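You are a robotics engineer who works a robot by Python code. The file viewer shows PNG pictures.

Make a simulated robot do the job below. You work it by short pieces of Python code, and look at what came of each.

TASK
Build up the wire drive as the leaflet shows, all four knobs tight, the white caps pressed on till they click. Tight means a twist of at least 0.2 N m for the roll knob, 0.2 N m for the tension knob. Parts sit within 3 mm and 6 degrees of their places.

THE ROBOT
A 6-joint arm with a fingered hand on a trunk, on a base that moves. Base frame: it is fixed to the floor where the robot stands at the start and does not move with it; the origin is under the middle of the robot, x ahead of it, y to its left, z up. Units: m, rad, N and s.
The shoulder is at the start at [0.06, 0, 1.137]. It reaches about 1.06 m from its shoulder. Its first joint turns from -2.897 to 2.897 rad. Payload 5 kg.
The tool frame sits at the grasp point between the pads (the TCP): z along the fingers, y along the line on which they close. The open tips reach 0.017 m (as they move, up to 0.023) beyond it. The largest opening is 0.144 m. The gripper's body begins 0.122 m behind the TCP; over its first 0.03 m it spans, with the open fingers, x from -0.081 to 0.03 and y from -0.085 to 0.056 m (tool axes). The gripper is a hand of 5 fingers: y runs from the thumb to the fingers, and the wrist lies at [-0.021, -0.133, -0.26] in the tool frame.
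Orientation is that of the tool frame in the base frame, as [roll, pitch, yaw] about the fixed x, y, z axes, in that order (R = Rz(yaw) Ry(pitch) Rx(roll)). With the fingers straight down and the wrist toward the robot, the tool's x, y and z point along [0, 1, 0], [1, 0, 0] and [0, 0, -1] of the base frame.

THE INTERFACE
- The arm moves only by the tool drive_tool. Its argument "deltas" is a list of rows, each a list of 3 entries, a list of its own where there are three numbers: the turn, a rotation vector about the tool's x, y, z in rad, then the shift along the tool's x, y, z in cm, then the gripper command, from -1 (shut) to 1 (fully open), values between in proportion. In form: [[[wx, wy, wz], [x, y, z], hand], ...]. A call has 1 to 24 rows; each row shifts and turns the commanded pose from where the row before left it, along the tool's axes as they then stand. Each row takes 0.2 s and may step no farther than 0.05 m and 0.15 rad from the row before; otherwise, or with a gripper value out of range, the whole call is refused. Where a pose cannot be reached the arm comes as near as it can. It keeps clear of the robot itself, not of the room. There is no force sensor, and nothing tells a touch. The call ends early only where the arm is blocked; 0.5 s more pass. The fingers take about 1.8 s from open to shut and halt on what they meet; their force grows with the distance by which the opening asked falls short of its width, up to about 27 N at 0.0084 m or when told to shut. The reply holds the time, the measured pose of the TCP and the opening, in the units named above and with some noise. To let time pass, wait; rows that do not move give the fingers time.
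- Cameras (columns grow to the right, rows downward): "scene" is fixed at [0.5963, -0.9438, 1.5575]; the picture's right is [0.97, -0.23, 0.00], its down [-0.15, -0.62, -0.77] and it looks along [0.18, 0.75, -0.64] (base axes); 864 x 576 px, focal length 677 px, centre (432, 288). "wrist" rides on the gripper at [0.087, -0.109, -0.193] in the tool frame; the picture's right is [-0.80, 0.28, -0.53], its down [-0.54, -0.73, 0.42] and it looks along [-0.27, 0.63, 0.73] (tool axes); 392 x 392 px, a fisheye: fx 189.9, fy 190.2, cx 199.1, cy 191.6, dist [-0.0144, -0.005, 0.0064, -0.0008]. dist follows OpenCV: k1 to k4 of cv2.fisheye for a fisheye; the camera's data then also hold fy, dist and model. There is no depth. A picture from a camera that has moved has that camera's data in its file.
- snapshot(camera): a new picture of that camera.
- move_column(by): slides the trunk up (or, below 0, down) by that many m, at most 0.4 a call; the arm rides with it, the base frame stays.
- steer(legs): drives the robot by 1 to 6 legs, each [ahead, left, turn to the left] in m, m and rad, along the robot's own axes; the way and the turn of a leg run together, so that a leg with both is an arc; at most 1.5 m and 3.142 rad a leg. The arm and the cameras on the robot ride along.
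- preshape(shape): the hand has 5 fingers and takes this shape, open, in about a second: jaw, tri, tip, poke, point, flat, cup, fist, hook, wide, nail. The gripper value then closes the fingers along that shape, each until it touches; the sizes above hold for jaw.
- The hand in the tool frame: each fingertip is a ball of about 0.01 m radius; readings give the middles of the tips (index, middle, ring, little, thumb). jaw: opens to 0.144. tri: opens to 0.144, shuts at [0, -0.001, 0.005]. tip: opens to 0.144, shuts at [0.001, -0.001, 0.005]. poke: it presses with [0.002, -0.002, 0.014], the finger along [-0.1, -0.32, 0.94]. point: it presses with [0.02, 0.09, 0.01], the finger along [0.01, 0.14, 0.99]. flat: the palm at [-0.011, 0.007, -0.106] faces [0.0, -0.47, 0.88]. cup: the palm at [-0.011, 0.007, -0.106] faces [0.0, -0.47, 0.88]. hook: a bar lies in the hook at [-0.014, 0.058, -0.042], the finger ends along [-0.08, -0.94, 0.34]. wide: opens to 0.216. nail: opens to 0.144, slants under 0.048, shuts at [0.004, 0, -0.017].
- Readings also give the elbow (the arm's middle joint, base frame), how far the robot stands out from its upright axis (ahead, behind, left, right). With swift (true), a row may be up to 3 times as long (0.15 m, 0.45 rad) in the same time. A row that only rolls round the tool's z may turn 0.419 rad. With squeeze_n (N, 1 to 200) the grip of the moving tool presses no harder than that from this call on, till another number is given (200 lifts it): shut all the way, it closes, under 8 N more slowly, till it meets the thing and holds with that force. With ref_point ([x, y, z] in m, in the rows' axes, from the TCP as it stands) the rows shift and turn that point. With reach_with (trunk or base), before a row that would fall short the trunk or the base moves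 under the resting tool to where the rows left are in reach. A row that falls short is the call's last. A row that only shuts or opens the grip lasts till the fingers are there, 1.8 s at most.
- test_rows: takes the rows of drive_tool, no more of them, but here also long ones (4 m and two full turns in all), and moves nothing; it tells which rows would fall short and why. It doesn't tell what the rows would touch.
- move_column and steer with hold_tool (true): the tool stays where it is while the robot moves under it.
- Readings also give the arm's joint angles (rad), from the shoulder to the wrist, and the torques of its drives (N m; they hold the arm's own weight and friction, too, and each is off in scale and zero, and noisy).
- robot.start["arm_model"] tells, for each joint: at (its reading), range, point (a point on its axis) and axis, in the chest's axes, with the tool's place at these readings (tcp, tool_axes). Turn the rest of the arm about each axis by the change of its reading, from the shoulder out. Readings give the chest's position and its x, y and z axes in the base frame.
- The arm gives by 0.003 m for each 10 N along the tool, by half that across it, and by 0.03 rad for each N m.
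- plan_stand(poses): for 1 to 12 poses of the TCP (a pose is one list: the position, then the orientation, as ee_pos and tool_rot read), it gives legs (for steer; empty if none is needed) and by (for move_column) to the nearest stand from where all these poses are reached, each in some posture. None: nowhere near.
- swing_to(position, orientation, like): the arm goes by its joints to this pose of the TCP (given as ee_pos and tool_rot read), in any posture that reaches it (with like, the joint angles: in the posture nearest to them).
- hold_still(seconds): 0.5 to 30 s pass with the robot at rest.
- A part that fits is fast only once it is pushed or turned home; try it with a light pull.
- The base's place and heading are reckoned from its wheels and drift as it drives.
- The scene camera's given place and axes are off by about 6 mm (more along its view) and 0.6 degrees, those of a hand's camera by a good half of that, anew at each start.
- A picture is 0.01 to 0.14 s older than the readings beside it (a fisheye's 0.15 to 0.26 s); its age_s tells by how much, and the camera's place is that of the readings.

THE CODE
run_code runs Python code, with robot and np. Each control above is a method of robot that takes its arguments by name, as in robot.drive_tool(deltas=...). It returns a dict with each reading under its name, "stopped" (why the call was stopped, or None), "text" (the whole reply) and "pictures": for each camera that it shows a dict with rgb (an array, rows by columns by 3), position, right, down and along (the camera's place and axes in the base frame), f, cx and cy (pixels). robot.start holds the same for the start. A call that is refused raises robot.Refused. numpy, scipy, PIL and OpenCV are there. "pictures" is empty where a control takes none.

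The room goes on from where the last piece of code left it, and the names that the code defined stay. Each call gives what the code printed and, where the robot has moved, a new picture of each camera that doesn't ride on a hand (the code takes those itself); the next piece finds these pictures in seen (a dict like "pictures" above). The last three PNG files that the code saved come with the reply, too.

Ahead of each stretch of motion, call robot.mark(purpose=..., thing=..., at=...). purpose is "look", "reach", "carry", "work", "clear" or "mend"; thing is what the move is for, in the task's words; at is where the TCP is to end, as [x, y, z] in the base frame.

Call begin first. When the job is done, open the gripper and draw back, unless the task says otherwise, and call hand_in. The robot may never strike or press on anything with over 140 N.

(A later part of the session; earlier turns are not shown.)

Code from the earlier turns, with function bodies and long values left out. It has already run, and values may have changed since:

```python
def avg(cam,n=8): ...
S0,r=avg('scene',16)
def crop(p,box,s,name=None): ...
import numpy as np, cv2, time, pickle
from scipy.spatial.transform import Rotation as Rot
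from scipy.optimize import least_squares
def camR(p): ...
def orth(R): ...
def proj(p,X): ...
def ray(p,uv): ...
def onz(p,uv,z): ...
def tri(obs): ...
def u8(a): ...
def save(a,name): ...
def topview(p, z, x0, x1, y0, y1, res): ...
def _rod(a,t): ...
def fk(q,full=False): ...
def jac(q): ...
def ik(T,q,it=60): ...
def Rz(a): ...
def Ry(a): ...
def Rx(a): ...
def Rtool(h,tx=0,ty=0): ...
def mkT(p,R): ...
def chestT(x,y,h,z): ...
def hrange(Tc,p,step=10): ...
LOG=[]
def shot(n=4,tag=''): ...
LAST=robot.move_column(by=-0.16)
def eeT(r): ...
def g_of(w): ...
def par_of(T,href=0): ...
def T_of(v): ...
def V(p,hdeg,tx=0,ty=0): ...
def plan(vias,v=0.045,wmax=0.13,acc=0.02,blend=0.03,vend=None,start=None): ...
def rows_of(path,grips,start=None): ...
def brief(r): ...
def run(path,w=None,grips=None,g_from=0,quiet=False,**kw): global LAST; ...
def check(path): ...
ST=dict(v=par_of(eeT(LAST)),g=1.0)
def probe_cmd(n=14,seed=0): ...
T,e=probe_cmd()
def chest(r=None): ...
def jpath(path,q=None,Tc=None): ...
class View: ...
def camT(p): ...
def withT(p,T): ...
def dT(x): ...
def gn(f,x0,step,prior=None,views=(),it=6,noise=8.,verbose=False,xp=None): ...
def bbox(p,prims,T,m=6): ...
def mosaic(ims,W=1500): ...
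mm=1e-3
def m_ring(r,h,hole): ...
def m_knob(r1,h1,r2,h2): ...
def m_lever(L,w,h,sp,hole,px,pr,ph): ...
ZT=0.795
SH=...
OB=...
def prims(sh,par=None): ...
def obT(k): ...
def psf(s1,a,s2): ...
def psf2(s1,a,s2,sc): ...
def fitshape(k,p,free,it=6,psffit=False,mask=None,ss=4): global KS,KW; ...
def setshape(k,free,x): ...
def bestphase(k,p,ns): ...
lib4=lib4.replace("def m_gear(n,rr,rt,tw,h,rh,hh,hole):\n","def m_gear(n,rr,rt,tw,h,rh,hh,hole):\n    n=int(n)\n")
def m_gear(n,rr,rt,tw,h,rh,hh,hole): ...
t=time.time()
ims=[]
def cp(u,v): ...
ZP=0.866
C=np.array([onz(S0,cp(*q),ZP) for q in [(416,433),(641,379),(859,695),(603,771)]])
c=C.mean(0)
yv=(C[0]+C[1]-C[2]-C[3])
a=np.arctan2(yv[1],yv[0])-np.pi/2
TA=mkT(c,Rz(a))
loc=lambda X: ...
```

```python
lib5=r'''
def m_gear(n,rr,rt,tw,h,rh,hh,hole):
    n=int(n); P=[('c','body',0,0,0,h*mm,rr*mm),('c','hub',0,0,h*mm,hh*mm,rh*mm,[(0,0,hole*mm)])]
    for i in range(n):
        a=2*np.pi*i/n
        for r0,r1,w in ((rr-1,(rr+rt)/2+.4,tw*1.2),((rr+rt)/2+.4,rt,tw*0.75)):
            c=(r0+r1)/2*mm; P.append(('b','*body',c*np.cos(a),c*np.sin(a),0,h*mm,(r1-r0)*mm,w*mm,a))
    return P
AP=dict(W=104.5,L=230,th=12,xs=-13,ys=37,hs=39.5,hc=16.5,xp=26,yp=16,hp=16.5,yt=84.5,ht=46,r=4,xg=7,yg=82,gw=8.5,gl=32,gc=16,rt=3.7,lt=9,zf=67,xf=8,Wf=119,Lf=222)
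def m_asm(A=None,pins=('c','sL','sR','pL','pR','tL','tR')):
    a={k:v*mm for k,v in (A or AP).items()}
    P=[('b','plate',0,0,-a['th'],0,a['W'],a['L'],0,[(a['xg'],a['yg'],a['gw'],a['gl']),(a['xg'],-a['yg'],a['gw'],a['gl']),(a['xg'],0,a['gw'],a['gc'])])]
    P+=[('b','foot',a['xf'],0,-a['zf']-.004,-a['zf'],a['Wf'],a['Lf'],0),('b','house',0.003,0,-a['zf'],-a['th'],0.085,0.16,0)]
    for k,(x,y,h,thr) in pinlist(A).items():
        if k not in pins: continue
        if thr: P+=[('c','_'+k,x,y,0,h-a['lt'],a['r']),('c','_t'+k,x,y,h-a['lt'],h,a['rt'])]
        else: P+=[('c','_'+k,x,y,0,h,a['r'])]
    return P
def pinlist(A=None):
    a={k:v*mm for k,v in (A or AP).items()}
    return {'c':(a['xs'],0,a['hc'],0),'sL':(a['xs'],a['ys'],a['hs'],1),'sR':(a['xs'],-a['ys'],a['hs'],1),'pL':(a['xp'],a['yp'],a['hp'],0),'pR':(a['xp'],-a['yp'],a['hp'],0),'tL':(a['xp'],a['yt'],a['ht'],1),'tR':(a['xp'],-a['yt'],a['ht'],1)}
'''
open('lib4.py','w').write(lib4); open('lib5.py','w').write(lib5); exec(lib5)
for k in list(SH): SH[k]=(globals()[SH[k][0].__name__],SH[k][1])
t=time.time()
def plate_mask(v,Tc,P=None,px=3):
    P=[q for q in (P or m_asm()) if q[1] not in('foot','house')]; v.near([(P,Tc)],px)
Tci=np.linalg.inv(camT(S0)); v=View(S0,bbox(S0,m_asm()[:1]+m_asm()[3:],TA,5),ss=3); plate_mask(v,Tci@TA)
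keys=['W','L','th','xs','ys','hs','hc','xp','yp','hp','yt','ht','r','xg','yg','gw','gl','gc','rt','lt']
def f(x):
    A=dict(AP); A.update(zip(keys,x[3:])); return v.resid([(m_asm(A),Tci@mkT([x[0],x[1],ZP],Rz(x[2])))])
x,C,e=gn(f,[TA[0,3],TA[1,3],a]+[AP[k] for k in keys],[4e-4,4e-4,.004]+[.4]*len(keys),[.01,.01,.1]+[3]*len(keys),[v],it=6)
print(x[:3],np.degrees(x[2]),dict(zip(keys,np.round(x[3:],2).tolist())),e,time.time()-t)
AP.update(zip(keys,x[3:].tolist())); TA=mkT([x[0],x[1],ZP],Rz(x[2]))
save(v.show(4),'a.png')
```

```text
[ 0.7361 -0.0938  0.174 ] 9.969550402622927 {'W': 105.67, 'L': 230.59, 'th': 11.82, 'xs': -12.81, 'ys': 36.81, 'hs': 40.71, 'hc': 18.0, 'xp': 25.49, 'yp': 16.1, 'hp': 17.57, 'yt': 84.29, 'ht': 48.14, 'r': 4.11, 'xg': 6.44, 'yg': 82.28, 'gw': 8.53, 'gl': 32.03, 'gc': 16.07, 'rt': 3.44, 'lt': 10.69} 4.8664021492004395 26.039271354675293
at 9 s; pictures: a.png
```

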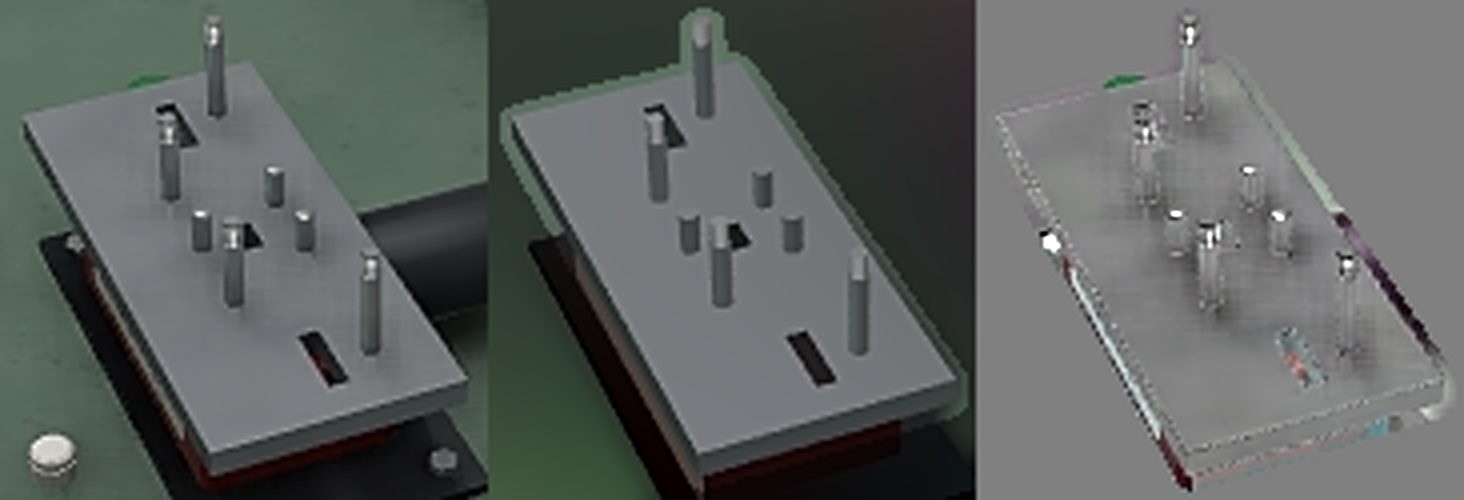

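```python
lib6=r'''
MOUNT0=np.linalg.inv(eeT(LOG[4]['rd']))@camT(LOG[4]['W'])
CAL=dict(w=np.zeros(6),s=np.zeros(6))
def Wcam(d): return camT(d['W'])@dT(CAL['w'])
def Scam(): return camT(S0)@dT(CAL['s'])
def MOUNT(): return MOUNT0@dT(CAL['w'])
def toolT(d): return camT(d['W'])@np.linalg.inv(MOUNT0)
def handmask(d,extra=0,fing=True):
    p=withT(d['W'],MOUNT()); m=np.ones((392,392),np.uint8); ft=np.array(d['rd']['fingertips'])
    poly=np.array([[392,392],[392,205],[345,178],[272,134],[252,136],[243,152],[236,185],[222,205],[214,222],[208,248],[203,270],[214,286],[236,285],[290,250],[298,285],[330,312],[350,330]])
    cv2.fillPoly(m,[poly],0)
    if fing:
        a=proj(p,ft[4]); b=proj(p,ft[0]); I=lambda q:tuple(int(round(v*8)) for v in q)
        cv2.line(m,I(a),I(a+(np.array([235,250.])-a)*0.25+[6,6]),0,int(24+2*extra),8,3); cv2.line(m,I(a+[14,3]),I([235,250]),0,int(32+2*extra),8,3)
        cv2.line(m,I(b),I([252,158]),0,int(20+2*extra),8,3); cv2.line(m,I((b+[252,158])/2),I([252,158]),0,30,8,3)
    return m.astype(np.float32)
def shiftfit(p,Tcam,P,T,mask=None,ss=3,nearP=None,search=0,m=7,px=5):
    q=withT(p,Tcam); b=bbox(q,nearP or P,T,m+search); H,W=p['rgb'].shape[:2]
    if min(b[2],W)-max(b[0],0)<10 or min(b[3],H)-max(b[1],0)<10: return None
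    v=View(p,b,ss=ss,mask=mask); Tc=np.linalg.inv(Tcam)@T; c=Tc[:3,3]; dist=np.linalg.norm(c); e3=c/dist
    e1=np.cross([0,1,0],e3); e1/=np.linalg.norm(e1); e2=np.cross(e3,e1); s=dist/p['f']
    def TT(x): return mkT(c+(e1*x[0]+e2*x[1])*s,Tc[:3,:3])
    f=lambda x: v.resid([(P,TT(x))]); x=np.zeros(2)
    if search:
        g=np.arange(-search,search+.1,1.0); x=np.array(min(((np.abs(f([a,b])).sum(),a,b) for a in g for b in g))[1:])
    v.near([(nearP or P,TT(x))],px); vis=(v.cov*v.wt).sum()/max(v.cov.sum(),1)
    if (v.cov*v.wt).sum()<15: return None
    x,C,e=gn(f,x,[.25,.25],None,[v],it=6)
    return dict(uv=proj(v.pc,TT(x)[:3,3]),e=e,vis=vis,v=v,x=x,sd=np.sqrt(np.diag(C)))
'''
open('lib6.py','w').write(lib6); exec(lib6)
print(MOUNT0); print([np.round((np.linalg.inv(eeT(d['rd']))@camT(d['W']))[:3,3],4) for d in LOG])
SH['pinion'][1][:]=[12,9.8,14.2,2.7,10,8.9,18.6,4.4]; SH['gear'][1][:]=[24,21.8,26,2.7,10,12,19.5,4.3]; SH['bgear'][1][:]=[24,21.8,26,2.7,10,12,19.5,4.3]
t=time.time(); ims=[]
for k in ('pinion','bg1','bg2','gearA','gearB'):
    b=bestphase(k,S0,[SH[OB[k][0]][1][0]]); OB[k][3]=b[0][2]
    x,e,v=fitshape(k,S0,[]); OB[k][1:4]=list(x[:3]); print(k,x,e)
    if k in('pinion','gearA','bg1'):
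        fr=[1,2,3,4,5,6,7]; x,e,v=fitshape(k,S0,fr); print(k,x,e); ims.append(v.show(4))
m=handmask(LOG[4]); ims.append(u8(cv2.resize(LOG[4]['W']['rgb']*(0.5+0.5*m[...,None]),None,fx=2,fy=2)))
save(mosaic(ims),'a.png'); print(time.time()-t)
```

```text
[[-0.7965 -0.5419 -0.2683  0.0877]
 [ 0.2838 -0.7268  0.6255 -0.1072]
 [-0.534   0.4221  0.7326 -0.1923]
 [ 0.      0.      0.      1.    ]]
[array([ 0.0885, -0.1117, -0.1929]), array([ 0.0884, -0.1117, -0.1929]), array([ 0.0873, -0.1118, -0.1923]), array([ 0.0887, -0.1107, -0.1927]), array([ 0.0877, -0.1072, -0.1923])]
pinion [ 0.8203 -0.4482  0.2509] 5.0481977462768555
pinion [ 0.8201 -0.4486  0.2417  9.9529 13.7158  2.4315  9.6151  8.7993 19.4474  4.4566] 4.27201509475708
bg1 [ 0.9323 -0.3607  0.0145] 3.936540365219116
bg1 [ 0.9323 -0.3608  0.0158 21.7336 25.6545  2.5264  9.9012 11.8401 19.4215  4.3172] 3.7448172569274902
bg2 [ 1.1904 -0.3897  0.2268] 3.9156713485717773
gearA [0.5952 0.152  0.    ] 4.8029680252075195
gearA [ 0.5952  0.152  -0.0043 22.1859 25.8283  2.2342  9.8984 11.9738 19.502   4.2616] 4.6213459968566895
gearB [0.6703 0.3093 0.1546] 4.736541271209717
7.868372440338135
at 9 s; pictures: a.png
```

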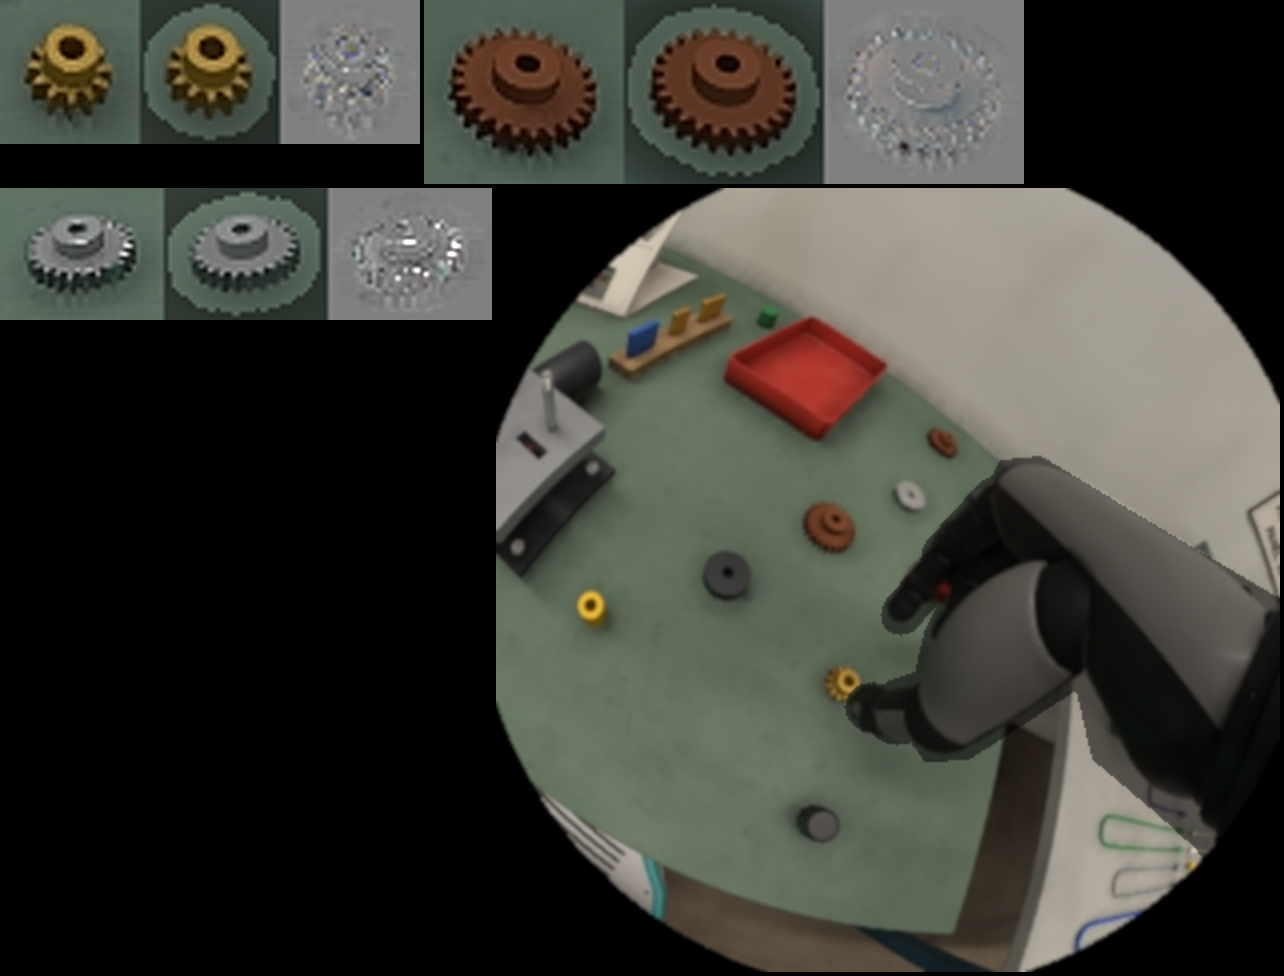

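```python
lib7=r'''
def m_motor(): return [('k','motor',(0.05,0,-0.043),(0.115,0,-0.043),0.026)]
EXTRA=[]   # prims of parts already on the drive, in its frame
def asmP(): return m_asm()+m_motor()+EXTRA
def asmfit(p,Tcam,mask=None,ss=2,T=None,it=6,more=(),prior=(.006,)*3+(.02,)*3):
    T=TA if T is None else T; P=asmP(); nearP=[q for q in P if q[1] not in('foot','house','motor')]
    q=withT(p,Tcam); v=View(p,bbox(q,nearP,T,6),ss=ss,mask=mask); Tc=np.linalg.inv(Tcam)@T; more=list(more)
    v.near([(nearP,Tc)],4)
    if (v.cov*v.wt).sum()<300: return None
    f=lambda x: v.resid([(P,Tc@dT(x))]+more)
    x,C,e=gn(f,np.zeros(6),[4e-4]*3+[.004,.008,.004],prior,[v],it=it)
    return dict(T=Tc@dT(x),C=C,e=e,v=v,x=x)
MEAS={}   # (shot,cam,obj)->measurement
def measure(i,cam,objs,search=0,show=None):
    d=LOG[i]; p=d[cam]; Tcam=(Scam() if cam=='S' else d.get('Tw',Wcam(d))); mask=handmask(d) if cam=='W' else d.get('Smask')
    for k in objs:
        if k=='asm':
            r=asmfit(p,Tcam,mask,ss=2 if cam=='W' else 3)
        else:
            T=obT(k); c=np.linalg.inv(Tcam)@T[:,3]
            if np.arctan2(np.hypot(c[0],c[1]),c[2])>1.02: continue
            r=shiftfit(p,Tcam,prims(OB[k][0]),T,mask,search=search)
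            if r is not None and r['vis']<0.6: r=None
        if r is None: MEAS.pop((i,cam,k),None); continue
        if show is not None: show.append(r['v'].show(2 if k=='asm' else 3))
        r.pop('v'); MEAS[(i,cam,k)]=r
def BA(sp=0.001,sr=0.002,verbose=True,base='cam'):
    global ZT,TA
    obs=sorted({k[2] for k in MEAS}-{'asm'}); shots=sorted({k[0] for k in MEAS if k[1]=='W'})
    nO=len(obs); x0=np.r_[CAL['w'],CAL['s'],0,0,0,ZT,TA[:3,3],np.arctan2(TA[1,0],TA[0,0]),np.ravel([OB[k][1:3] for k in obs]),np.zeros(6*len(shots))]
    oi={k:20+2*j for j,k in enumerate(obs)}; si={s:20+2*nO+6*j for j,s in enumerate(shots)}
    TS=camT(S0); Mi=np.linalg.inv(MOUNT0)
    TT={s:(toolT(LOG[s]) if base=='cam' else eeT(LOG[s]['rd']) if base=='ee' or 'cmd' not in LOG[s] else T_of(LOG[s]['cmd'])) for s in shots}
    def cams(x):
        Cw={}
        for s in shots:
            T=TT[s]@dT(x[si[s]:si[s]+6])@MOUNT0@dT(x[0:6])
            Cw[s]=(mkT([x[12],x[13],0],Rz(x[14]))@T if s<2 else T)
        return Cw,TS@dT(x[6:12])
    pcs={'W':withT(LOG[0]['W'],np.eye(4)),'S':withT(S0,np.eye(4))}
    Ls={k:np.linalg.cholesky(np.linalg.inv(4*r['C']+np.diag([1.5e-4]*3+[.001]*3)**2)).T for k,r in MEAS.items() if k[2]=='asm'}
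    def f(x,det=False):
        Cw,Cs=cams(x); Ci={s:np.linalg.inv(T) for s,T in Cw.items()}; Csi=np.linalg.inv(Cs); out=[]; D={}
        for key,r in MEAS.items():
            s,cam,k=key; Ti=Csi if cam=='S' else Ci[s]
            if k=='asm':
                E=np.linalg.inv(r['T'])@Ti@mkT(x[16:19],Rz(x[19])); e=np.r_[E[:3,3],Rot.from_matrix(E[:3,:3]).as_rotvec()]; out.append(Ls[key]@e); D[key]=e*1000
            else:
                e=proj(pcs[cam],(Ti@np.r_[x[oi[k]:oi[k]+2],x[15],1])[:3])-r['uv']; out.append(e/np.sqrt(0.15**2+(1.5*r['sd'])**2)); D[key]=e
        if det: return D
        out=np.concatenate(out); out=np.sign(out)*np.sqrt(2*4*(np.sqrt(1+out**2/4)-1))
        pr=[x[0:3]/.003,x[3:6]/.006,x[6:12]/[.005,.005,.008,.008,.008,.008],x[12:15]/[.005,.005,.006]]+[x[si[s]:si[s]+6]/np.r_[[sp]*3,[sr]*3] for s in shots]
        return np.concatenate([out]+pr)
    sol=least_squares(f,x0,x_scale=1e-3,method='lm'); x=sol.x; sd=np.sqrt(np.diag(np.linalg.inv(sol.jac.T@sol.jac)))
    CAL['w']=x[0:6].copy(); CAL['s']=x[6:12].copy(); ZT=float(x[15]); TA=mkT(x[16:19],Rz(x[19]))
    for k in obs: OB[k][1:3]=x[oi[k]:oi[k]+2].tolist()
    Cw,Cs=cams(x)
    for s in shots: LOG[s]['Tw']=Cw[s]
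    if verbose:
        print('cost',round(sol.cost,1),'n',len(sol.fun)-len(x),'w',x[0:6]*1000,'sd',sd[0:6]*1000,'\ns',x[6:12]*1000,'odo',x[12:15]*1000,'\nZT',x[15],sd[15],'asm',x[16:19],np.degrees(x[19]),sd[16:20]*1000)
        if verbose>1:
            for s in shots: print(s,LOG[s]['tag'],np.round(x[si[s]:si[s]+6]*1000,1))
    return f(x,True)
'''
open('lib7.py','w').write(lib7); exec(lib7)
SH['pinion'][1][:]=[12,9.9,13.9,2.45,9.8,8.9,19.5,4.4]; SH['gear'][1][:]=[24,21.9,25.8,2.45,9.9,11.9,19.5,4.3]; SH['bgear'][1][:]=[24,21.8,25.7,2.5,9.9,11.9,19.5,4.3]
SH['bknob'][1][:]=[13.6,10.4,12.2,18.3]; SH['gknob'][1][:]=[13.6,10.4,12.2,23]; SH['cap'][1][:]=[8.9,9,8,13]
LOG[4]['cmd']=ST['v'].copy(); LOG[3]['cmd']=par_of(T)
t=time.time(); ims=[]
good=[k for k in OB if k not in('leverL','brollL','gknobR')]
measure(0,'S',good+['asm'])
for i in (1,2,3,4): measure(i,'W',good+(['asm'] if i in(1,4) else []),search=2,show=ims if i==4 else None)
print(time.time()-t)
D=BA(verbose=2)
for s in (0,1,2,3,4): print(s,{k[2]:np.round(e,1).tolist() for k,e in D.items() if k[0]==s})
save(mosaic(ims),'a.png')
```

```text
25.75622010231018
cost 112.2 n 89 w [ 2.1528 -1.2995  3.2176 -0.0239 -2.7912  6.0953] sd [2.6897 2.5284 2.5725 2.3063 1.8608 2.6335] 
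s [-2.453  -2.375   0.8856  3.1156  2.5357  0.5216] odo [-5.5794  2.5383 -2.7643] 
ZT 0.8009630190867467 0.0027652247109684904 asm [ 0.7377 -0.0894  0.8697] 9.806142216635719 [2.9067 2.7978 2.7718 3.4062]
1 tip open [ 0.1 -0.2 -1.2  0.8 -1.6  0.1]
2 after steer [-1.4  0.4  0.4  0.7 -2.   1.8]
3 after column [-0.5 -0.6  0.2 -0.3 -1.3 -0. ]
4 over pinion [ 1.6  0.8  0.6 -0.8  5.7 -1.4]
0 {'pinion': [-0.0, 0.0], 'bg1': [-0.0, -0.2], 'bg2': [-0.1, -0.4], 'brollR': [0.0, 0.0], 'rollA': [0.0, 0.1], 'rollB': [-0.0, 0.0], 'yelR': [-0.2, 0.1], 'yelL': [0.0, -0.1], 'bknobR': [-0.0, 0.3], 'bknobL': [-0.0, -0.1], 'capR': [0.1, 0.1], 'capL': [-0.0, -0.1], 'gearA': [-0.0, -0.1], 'gearB': [0.0, 0.0], 'leverR': [-0.1, -0.0], 'asm': [0.2, -0.2, -0.1, -3.5, 2.7, -1.0]}
1 {'pinion': [0.3, 0.1], 'bg1': [-0.0, 0.3], 'bg2': [0.1, 0.2], 'brollR': [0.1, 0.0], 'rollA': [0.1, 0.0], 'rollB': [0.2, 0.0], 'yelR': [0.1, 0.0], 'yelL': [0.1, 0.3], 'bknobR': [0.2, -0.2], 'bknobL': [0.1, 0.1], 'capR': [-0.2, 0.0], 'capL': [0.1, 0.1], 'gearA': [0.2, 0.0], 'leverR': [0.2, 0.0], 'asm': [-0.1, 1.3, -0.2, 7.6, 31.7, 10.4]}
2 {'pinion': [0.1, -0.0], 'bg1': [0.0, 0.0], 'bg2': [0.0, 0.1], 'brollR': [0.1, -0.0], 'rollA': [-0.1, 0.0], 'rollB': [-0.0, 0.0], 'yelR': [-0.0, -0.1], 'bknobR': [0.1, 0.2], 'leverR': [0.0, -0.0]}
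3 {'pinion': [-0.0, 0.0], 'bg1': [-0.0, 0.0], 'bg2': [0.1, 0.0], 'brollR': [-0.0, 0.1], 'rollA': [-0.1, 0.0], 'rollB': [0.0, -0.1], 'bknobR': [-0.0, -0.0], 'leverR': [0.1, -0.0]}
4 {'pinion': [-0.0, -0.1], 'bg1': [0.2, 0.1], 'bg2': [0.5, 0.3], 'brollR': [-0.1, -0.0], 'rollA': [-0.1, -0.2], 'yelR': [0.1, -0.1], 'bknobR': [-0.5, -0.4], 'asm': [-1.2, -0.4, 0.4, 0.3, 20.9, 10.6]}
at 9 s; pictures: a.png
```

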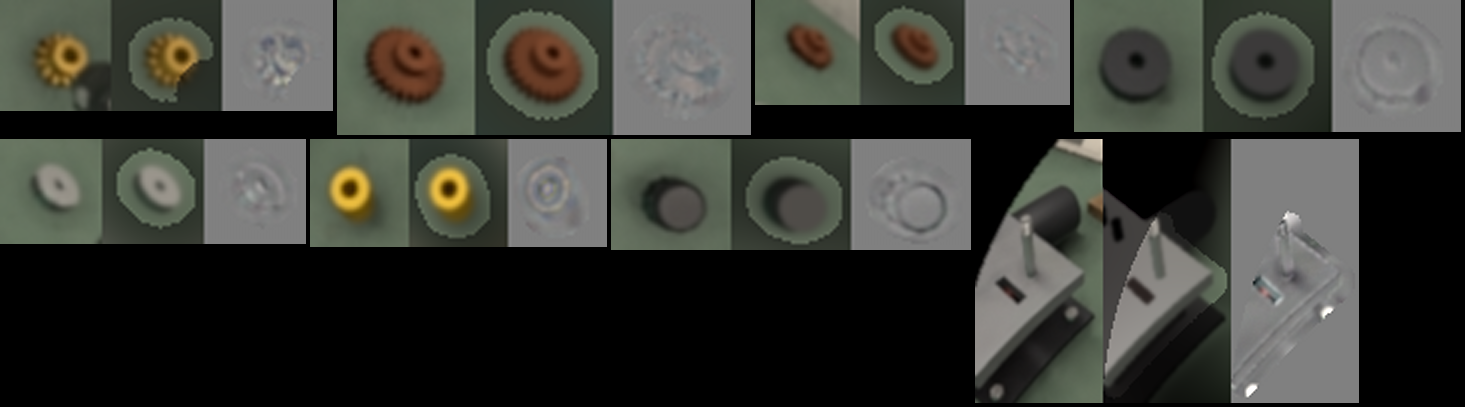

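```python
for k in [(1,'W','asm'),(4,'W','asm')]: MEAS.pop(k,None)
D=BA(verbose=2)
for s in (4,): print(s,{k[2]:np.round(e,1).tolist() for k,e in D.items() if k[0]==s})
def zoom(p,c,half,z,gam=1.0):
    x0=int(round(c[0]))-half; y0=int(round(c[1]))-half
    M=np.array([[z,0,-x0*z+(z-1)/2],[0,z,-y0*z+(z-1)/2]],float)
    o=cv2.warpAffine(p['rgb'].astype(np.float32),M,(2*half*z,2*half*z),flags=cv2.INTER_CUBIC)
    o=255*(np.clip(o,0,255)/255)**gam
    return u8(o).copy(),(lambda uv:(np.asarray(uv)-[x0,y0])*z+(z-1)/2)
def poly(o,pts,col,closed=True): cv2.polylines(o,[np.round(np.asarray(pts)*16).astype(np.int32)],closed,col,1,cv2.LINE_AA,4)
def ballpts(p,X,r):
    e=X-p['position']; e/=np.linalg.norm(e); a=np.cross(e,[0,0,1.]); a/=np.linalg.norm(a); b=np.cross(e,a); t=np.linspace(0,2*np.pi,40)
    return proj(p,X+r*(np.outer(np.cos(t),a)+np.outer(np.sin(t),b)))
ims=[]
for i in (1,4):
    d=LOG[i]; Tt=d['Tw']@np.linalg.inv(MOUNT()); ft=np.array(d['rd']['fingertips'])
    for j in (0,4):
        X=Tt[:3,:3]@ft[j]+Tt[:3,3]
        for cam,Tc in (('W',d['Tw']),('S',Scam())):
            p=withT(d[cam],Tc); o,m=zoom(p,proj(p,X),18,10,0.6); poly(o,m(ballpts(p,X,0.01)),(255,255,0)); ims.append(o)
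save(mosaic(ims),'a.png')
```

```text
cost 19.6 n 77 w [ 0.6117 -0.0405  1.6128 -1.9178  3.6836  2.4045] sd [2.7001 2.5266 2.6239 2.39   2.0394 2.7289] 
s [-3.2227 -3.9292  2.6252 -0.5955  0.5764 -1.0482] odo [-3.3578  0.8929 -2.0203] 
ZT 0.8046183419399155 0.003100237213972705 asm [ 0.7345 -0.089   0.8667] 10.006900763075576 [2.9683 3.2667 3.0182 3.4347]
1 tip open [ 0.  -0.1  0.1  1.4 -0.5  0. ]
2 after steer [-0.4  0.7  0.3  0.7 -0.2  0.7]
3 after column [ 0.  -0.1 -0.6 -1.   0.5 -0.7]
4 over pinion [ 0.2 -0.3  0.3 -1.1 -0.   0.4]
4 {'pinion': [0.1, 0.0], 'bg1': [0.2, 0.0], 'bg2': [0.2, 0.2], 'brollR': [-0.0, 0.0], 'rollA': [-0.2, -0.2], 'yelR': [-0.1, 0.1], 'bknobR': [-0.2, -0.2]}
at 9 s; pictures: a.png
```

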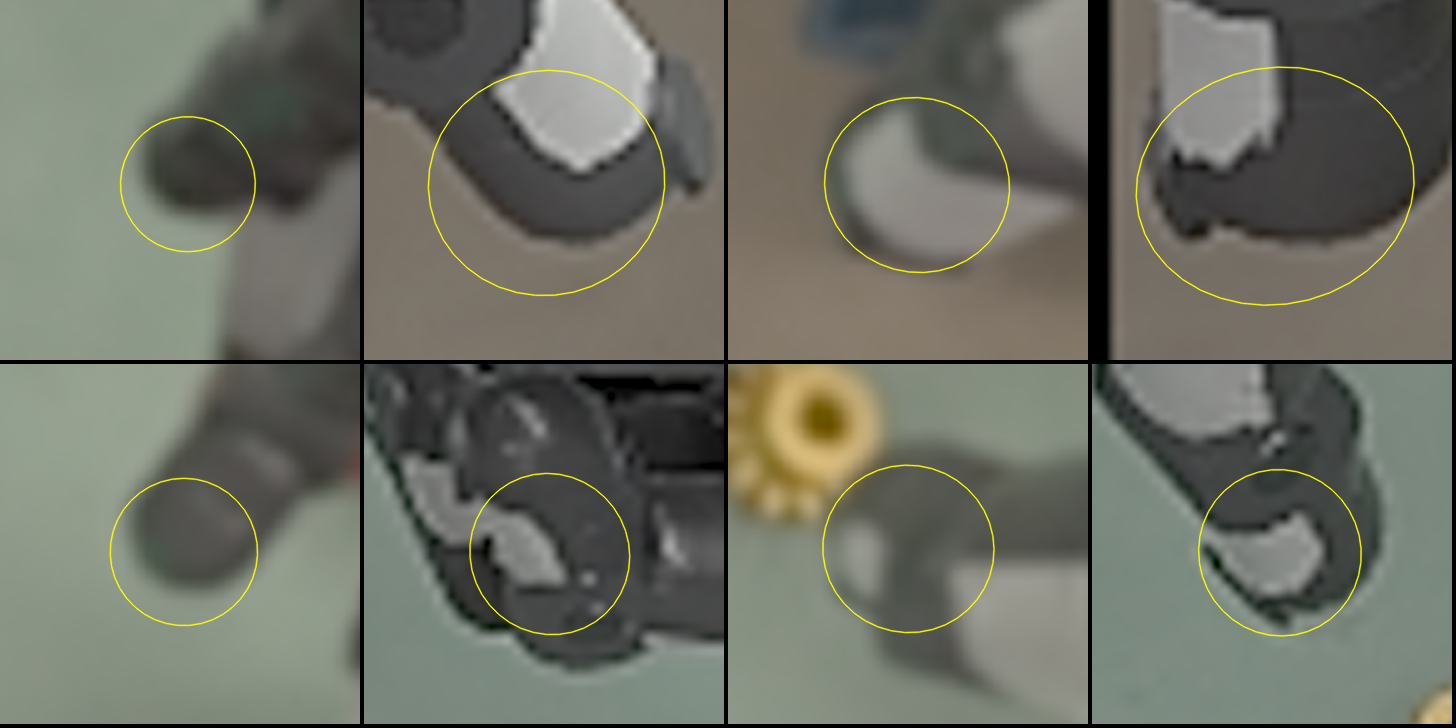

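```python
def shot(n=4,tag=''):
    S,_=avg('scene',n); W,_=avg('wrist',n)
    for p in (S,W): p.pop('ims')
    d=dict(S=S,W=W,tag=tag,rd={k:v for k,v in LAST.items() if k not in('pictures','text')},cmd=ST['v'].copy())
    LOG.append(d); pickle.dump(d,open('shot%03d.pkl'%(len(LOG)-1),'wb')); return d
print(OB['pinion'],ZT)
px,py=OB['pinion'][1:3]
run(plan([V([px,py,ZT+0.022],10)],v=0.03,acc=0.012),w=0.044)
d=shot(tag='around pinion'); i=len(LOG)-1
ims=[]
measure(i,'W',good,search=2,show=ims); D=BA(verbose=2)
def rep(i):
    d=LOG[i]; Tt=d['Tw']@np.linalg.inv(MOUNT()); c=d['cmd']
    print('vs cmd (mm,mrad): vis',np.round((par_of(Tt,c[3])-c)*1000,1),'ee',np.round((par_of(eeT(d['rd']),c[3])-c)*1000,1),'cam',np.round((par_of(toolT(d),c[3])-c)*1000,1))
    return Tt
for j in (3,4,i): Tt=rep(j)
print('pinion in tool',np.linalg.inv(Tt)@obT('pinion')[:,3], LAST['joint torques'])
ims.append(zoom(d['W'],(195,235),50,7,0.8)[0]); ims.append(zoom(d['S'],proj(withT(S0,Scam()),ST['v'][:3]),50,7,0.8)[0])
save(mosaic(ims),'a.png')
```

```text
['pinion', 0.81610869383151, -0.44935189685978005, np.float64(0.25090203600861904)] 0.8046183419399155
t=9.9 pos=[ 0.8187 -0.4492  0.8267] h=10.0 tilt=(0.09,0.17) err_mm=[2.6 0.2 0.1] err_h=0.04 w=0.0446 idx=[0.0001 0.0319 0.0061] th=[-0.0003 -0.0326  0.0037] stop=None
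cost 30.7 n 91 w [ 1.1276 -0.2527  1.8838 -1.5904  3.6269  1.5851] sd [2.6861 2.506  2.6191 2.206  1.858  2.5416] 
s [-2.8012 -3.2137  2.2797 -0.3921  0.222  -1.6854] odo [-3.6632  0.6165 -2.1471] 
ZT 0.8043430359703732 0.0029297225938904 asm [ 0.7344 -0.0896  0.8665] 10.045958812783105 [2.8011 3.1832 2.9709 3.2248]
1 tip open [ 0.  -0.1  0.3  1.6 -0.3  0. ]
2 after steer [-0.5  0.6  0.4  0.9 -0.4  0.8]
3 after column [-0.3 -0.4 -0.4 -0.9  0.5 -0.7]
4 over pinion [ 0.1 -0.7  0.7 -1.  -0.1  0.5]
5 around pinion [ 0.4  0.8 -0.9 -0.7  0.2 -0.1]
vs cmd (mm,mrad): vis [-1.7 -0.5 -0.4  1.3 -2.4  0.8] ee [ 1.7 -1.1 -1.5  0.2  0.4  1.6] cam [-1.4 -0.3 -0.8  0.6 -1.5  0.3]
vs cmd (mm,mrad): vis [-1.7  0.2  0.3  0.2  0.6  0.9] ee [-1.   0.2  1.   0.7  1.6  1. ] cam [-1.   0.2  1.   0.7  1.6  1. ]
vs cmd (mm,mrad): vis [-0.5  0.   0.5 -1.   0.2  2.2] ee [2.6 0.2 0.1 0.7 1.6 3. ] cam [-1.2 -0.6 -0.3 -1.1  0.9  2. ]
pinion in tool [-0.0005  0.0005  0.0228  1.    ] [-2.09, -22.89, -0.21, -12.67, 1.01, 0.1, 0.26]
at 10 s; pictures: scene, a.png
```

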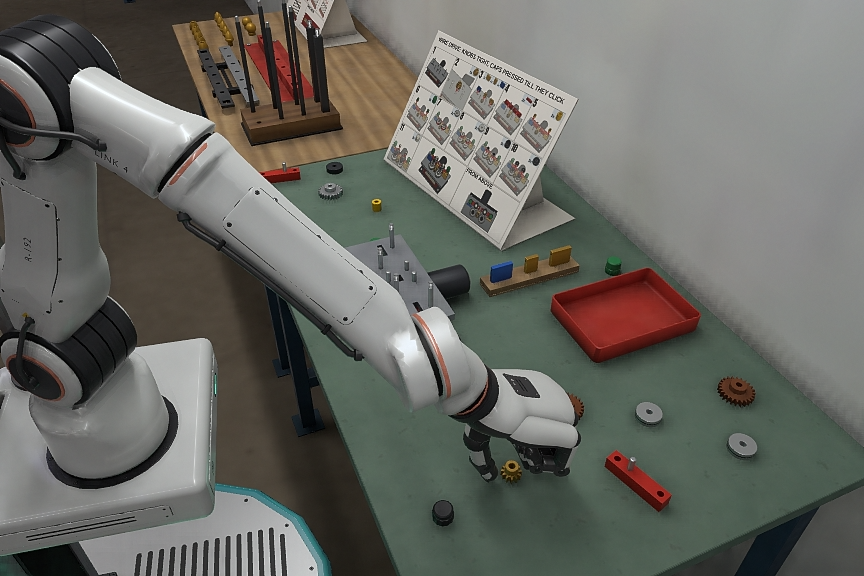

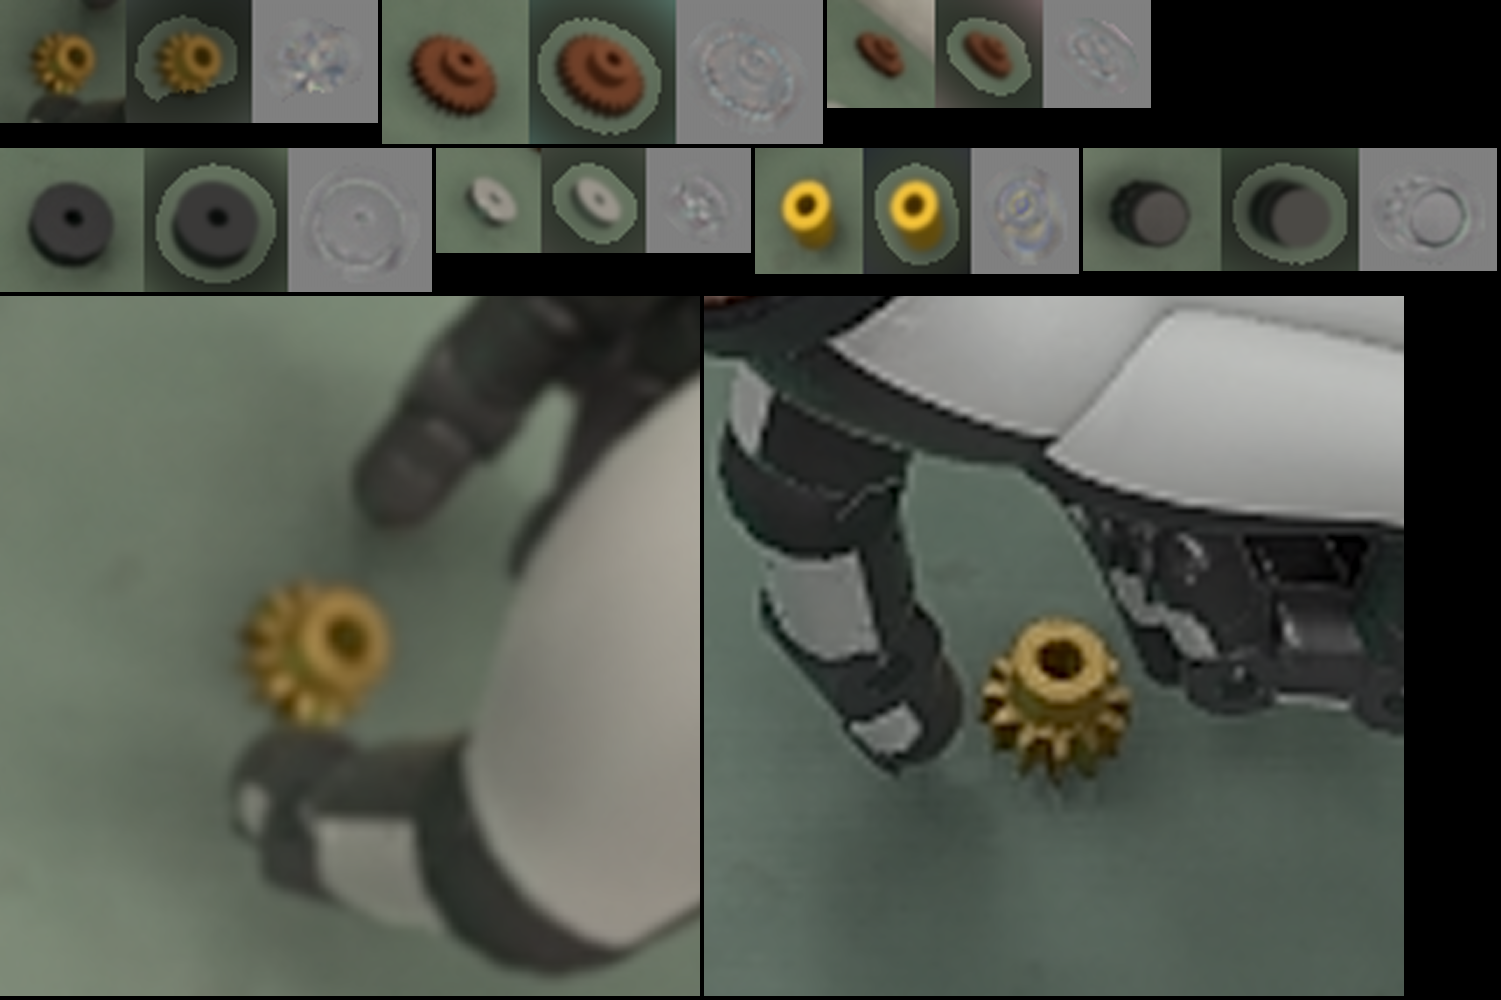

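```python
Ms=[np.linalg.inv(T_of(LOG[j]['cmd']))@camT(LOG[j]['W']) for j in (3,4,5)]
MOUNT0=mkT(np.mean([m[:3,3] for m in Ms],0),orth(np.mean([m[:3,:3] for m in Ms],0))); print(MOUNT0)
D=BA(verbose=2,base='cmd',sp=0.0007,sr=0.0015)
d=LOG[5]; Tt=rep(5); Ti=np.linalg.inv(Tt); print('pinion in tool',Ti@obT('pinion')[:,3])
pS=withT(d['S'],Ti@Scam()); pW=withT(d['W'],MOUNT())
cS=proj(withT(S0,Scam()),ST['v'][:3])
oS,mS=zoom(d['S'],cS,50,10,0.6); oW,mW=zoom(d['W'],(205,235),50,10,0.6)
# grid in the plane x_tool=0
for o,m,p in ((oS,mS,pS),(oW,mW,pW)):
    for y in np.arange(-0.08,0.081,0.01): poly(o,m(proj(p,[[0,y,z] for z in np.linspace(-0.08,0.02,9)])),(255,255,0) if abs(y)<1e-6 else (0,200,255),False)
    for z in np.arange(-0.08,0.021,0.01): poly(o,m(proj(p,[[0,y,z] for y in np.linspace(-0.08,0.08,9)])),(255,255,0) if abs(z)<1e-6 else (0,200,255),False)
    for j in (0,4): cv2.circle(o,tuple(int(v) for v in m(proj(p,LAST['fingertips'][j]))),4,(255,0,0),-1)
save(np.hstack([oS[100:800,:800],oW[100:800,100:900]]),'a.png')
```

```text
[[-0.797  -0.5415 -0.2674  0.0874]
 [ 0.284  -0.7269  0.6253 -0.1083]
 [-0.533   0.4224  0.7331 -0.1924]
 [ 0.      0.      0.      1.    ]]
cost 31.8 n 91 w [ 1.9763  0.015   1.9216 -1.6038  3.716  -0.5043] sd [2.664  2.4725 2.6034 1.9301 1.5829 2.2038] 
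s [-1.5452 -2.5804  4.0737 -0.5947 -0.8146 -2.2304] odo [-5.5481  1.4202 -0.2735] 
ZT 0.8052560100407282 0.002830756706803074 asm [ 0.7347 -0.0889  0.8647] 10.111511574719842 [2.6177 3.0755 2.8957 2.8884]
1 tip open [ 0.  -0.1  0.1  0.7  0.3 -0.2]
2 after steer [-0.4 -0.4  0.5  1.2 -1.2 -0.7]
3 after column [-0.1  0.2 -0.3 -1.2  0.3 -0.8]
4 over pinion [ 0.4 -0.4  0.1 -0.4  0.2  0.4]
5 around pinion [-0.   0.8 -0.5 -0.3  0.4  1.4]
vs cmd (mm,mrad): vis [ 0.8  0.1  0.5 -1.4 -0.3  0.4] ee [2.6 0.2 0.1 0.7 1.6 3. ] cam [-0.1 -0.3 -0.3 -1.2  0.6  0.9]
pinion in tool [-0.0013 -0.001   0.0218  1.    ]
at 10 s; pictures: a.png
```

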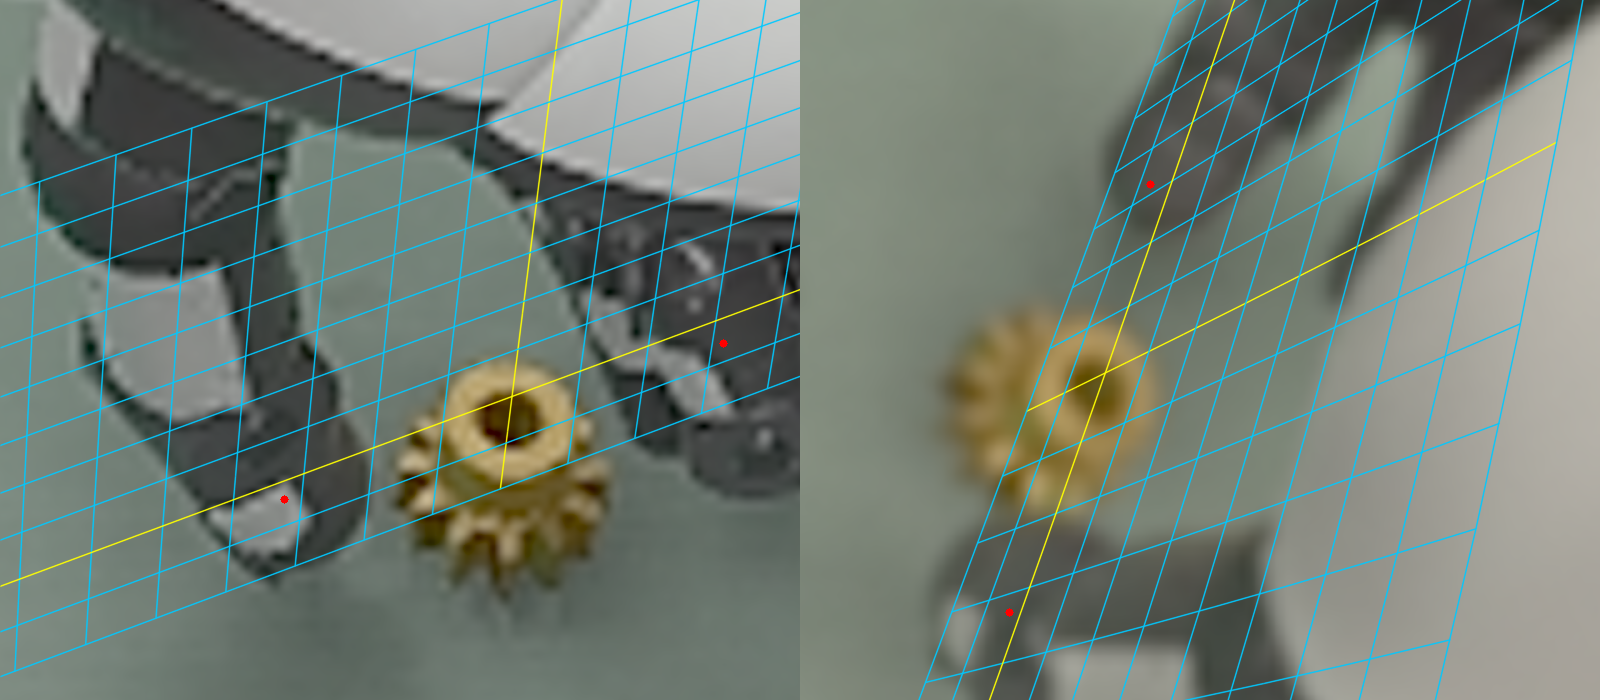

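```python
R=Rtool(np.radians(10))
tgt=ST['v'][:3]+R@np.array([-0.0009,-0.0005,0.0075])
run(plan([V(tgt,10)],v=0.01,acc=0.005))
print(LAST['joint torques'])
run([ST['v'].copy()],w=0,squeeze_n=10)
print(LAST['joint torques'])
d=shot(tag='pinion gripped'); i=len(LOG)-1
measure(i,'W',[k for k in good if k!='pinion'],search=1); D=BA(verbose=0,base='cmd',sp=0.0007,sr=0.0015); Tt=rep(i)
def pair(d,half=40,z=8,gam=0.75,name='a.png',c=None):
    Tt=T_of(d['cmd']); X=Tt[:3,3]+Tt[:3,:3]@np.array([0,0,0.012]) if c is None else np.array(c)
    a,ma=zoom(d['W'],proj(withT(d['W'],d.get('Tw',Tt@MOUNT())),X),half,z,gam); b,mb=zoom(d['S'],proj(withT(S0,Scam()),X),half,z,gam)
    if name: save(np.hstack([a,b]),name)
    return a,b,ma,mb
pair(d);
```

```text
t=10.8 pos=[ 0.8158 -0.4508  0.8192] h=9.9 tilt=(0.09,0.17) err_mm=[ 0.  -0.5  0.1] err_h=-0.08 w=0.0446 idx=[0.0001 0.0319 0.0061] th=[-0.0003 -0.0326  0.0037] stop=None
[-2.65, -23.51, -0.17, -11.94, 1.06, 0.14, 0.23]
t=12.5 pos=[ 0.8162 -0.4497  0.8214] h=9.9 tilt=(-0.03,0.06) err_mm=[0.4 0.6 2.3] err_h=-0.08 w=0.0225 idx=[0.0004 0.0161 0.0051] th=[ 0.0005 -0.0211  0.0031] stop=None
[-2.28, -21.3, -0.25, -10.43, 0.65, 0.29, 0.3]
vs cmd (mm,mrad): vis [-0.1 -0.3  0.9 -1.4 -1.2  0.5] ee [ 0.4  0.6  2.3 -1.3 -0.6  1. ] cam [-0.8  0.3  0.7 -0.7 -0.4  1.1]
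at 12 s; pictures: scene, a.png
```

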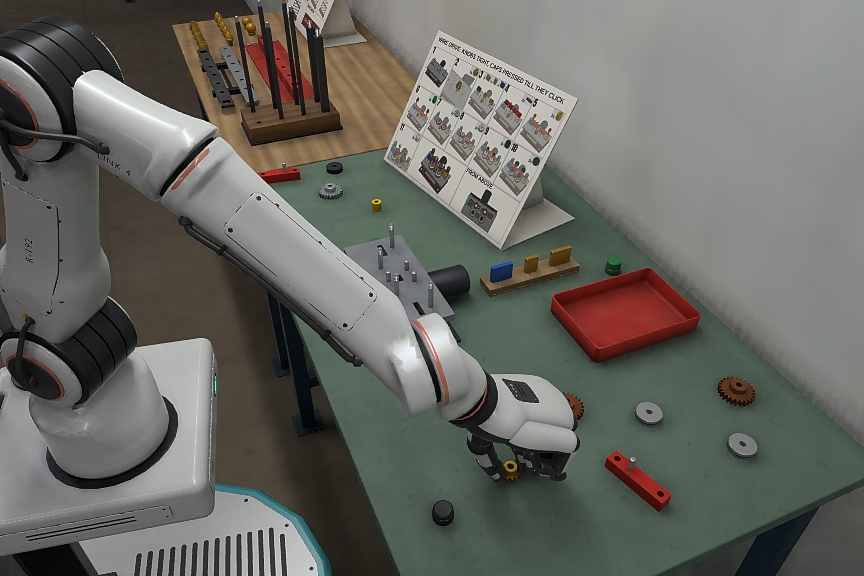

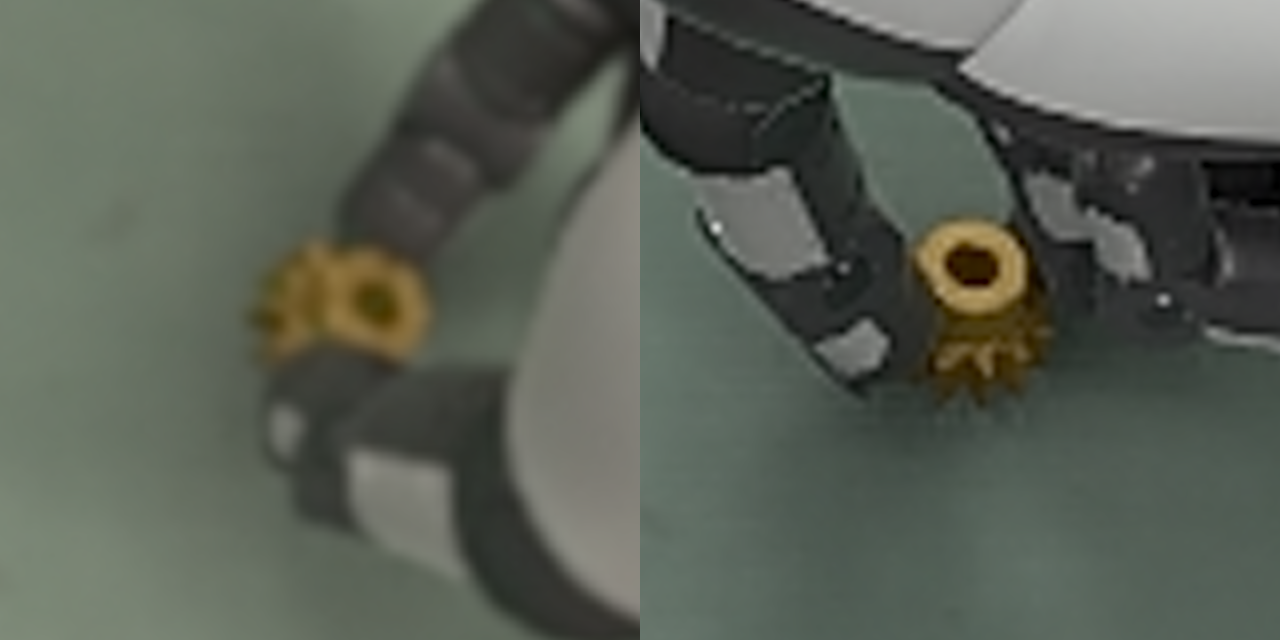

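```python
def onx(p,uv,x):
    d=ray(p,uv); return p['position']+d*(x-p['position'][0])/d[0]
d1=LOG[1]; p1=withT(d1['S'],np.linalg.inv(d1['Tw']@np.linalg.inv(MOUNT()))@Scam())
c3=lambda u,v:((u+.5)/3-.5,130+(v+.5)/3-.5)
for k,(uv,x) in {'iK':((440,240),0.009),'iPIP':((548,452),-0.004),'iDIP':((594,556),-0.007),'iTip':((645,595),0.0),'mK':((440,305),-0.013),'mPIP':((515,548),-0.022),'rK':((397,372),-0.035),'rPIP':((447,603),-0.044),
 'lK':((328,442),-0.057),'lPIP':((376,630),-0.066),'lDIP':((281,641),-0.062),'lTip':((197,580),-0.052),'rTip':((213,523),-0.036),'thIP':((50,613),-0.010),'thTip':((58,678),0)}.items(): print(k,onx(p1,c3(*uv),x))
print(d1['rd']['fingertips'])
```

```text
iK [ 0.009   0.0525 -0.1216]
iPIP [-0.004   0.066  -0.0591]
iDIP [-0.007   0.0706 -0.0226]
iTip [0.     0.0799 0.0009]
mK [-0.013   0.053  -0.1161]
mPIP [-0.022   0.0544 -0.0419]
rK [-0.035   0.0441 -0.1126]
rPIP [-0.044   0.0393 -0.0447]
lK [-0.057   0.0303 -0.1104]
lPIP [-0.066   0.0278 -0.0582]
lDIP [-0.062   0.0043 -0.0557]
lTip [-0.052  -0.0121 -0.0706]
rTip [-0.036  -0.0096 -0.0751]
thIP [-0.01   -0.0682 -0.0325]
thTip [ 0.     -0.0798 -0.0005]
[[0.0015, 0.0765, 0.0052], [-0.0133, -0.0051, -0.0594], [-0.0367, -0.0105, -0.0746], [-0.0519, -0.013, -0.0795], [-0.0001, -0.0827, 0.0035]]
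at 12 s; pictures: none, as the robot has not moved
```

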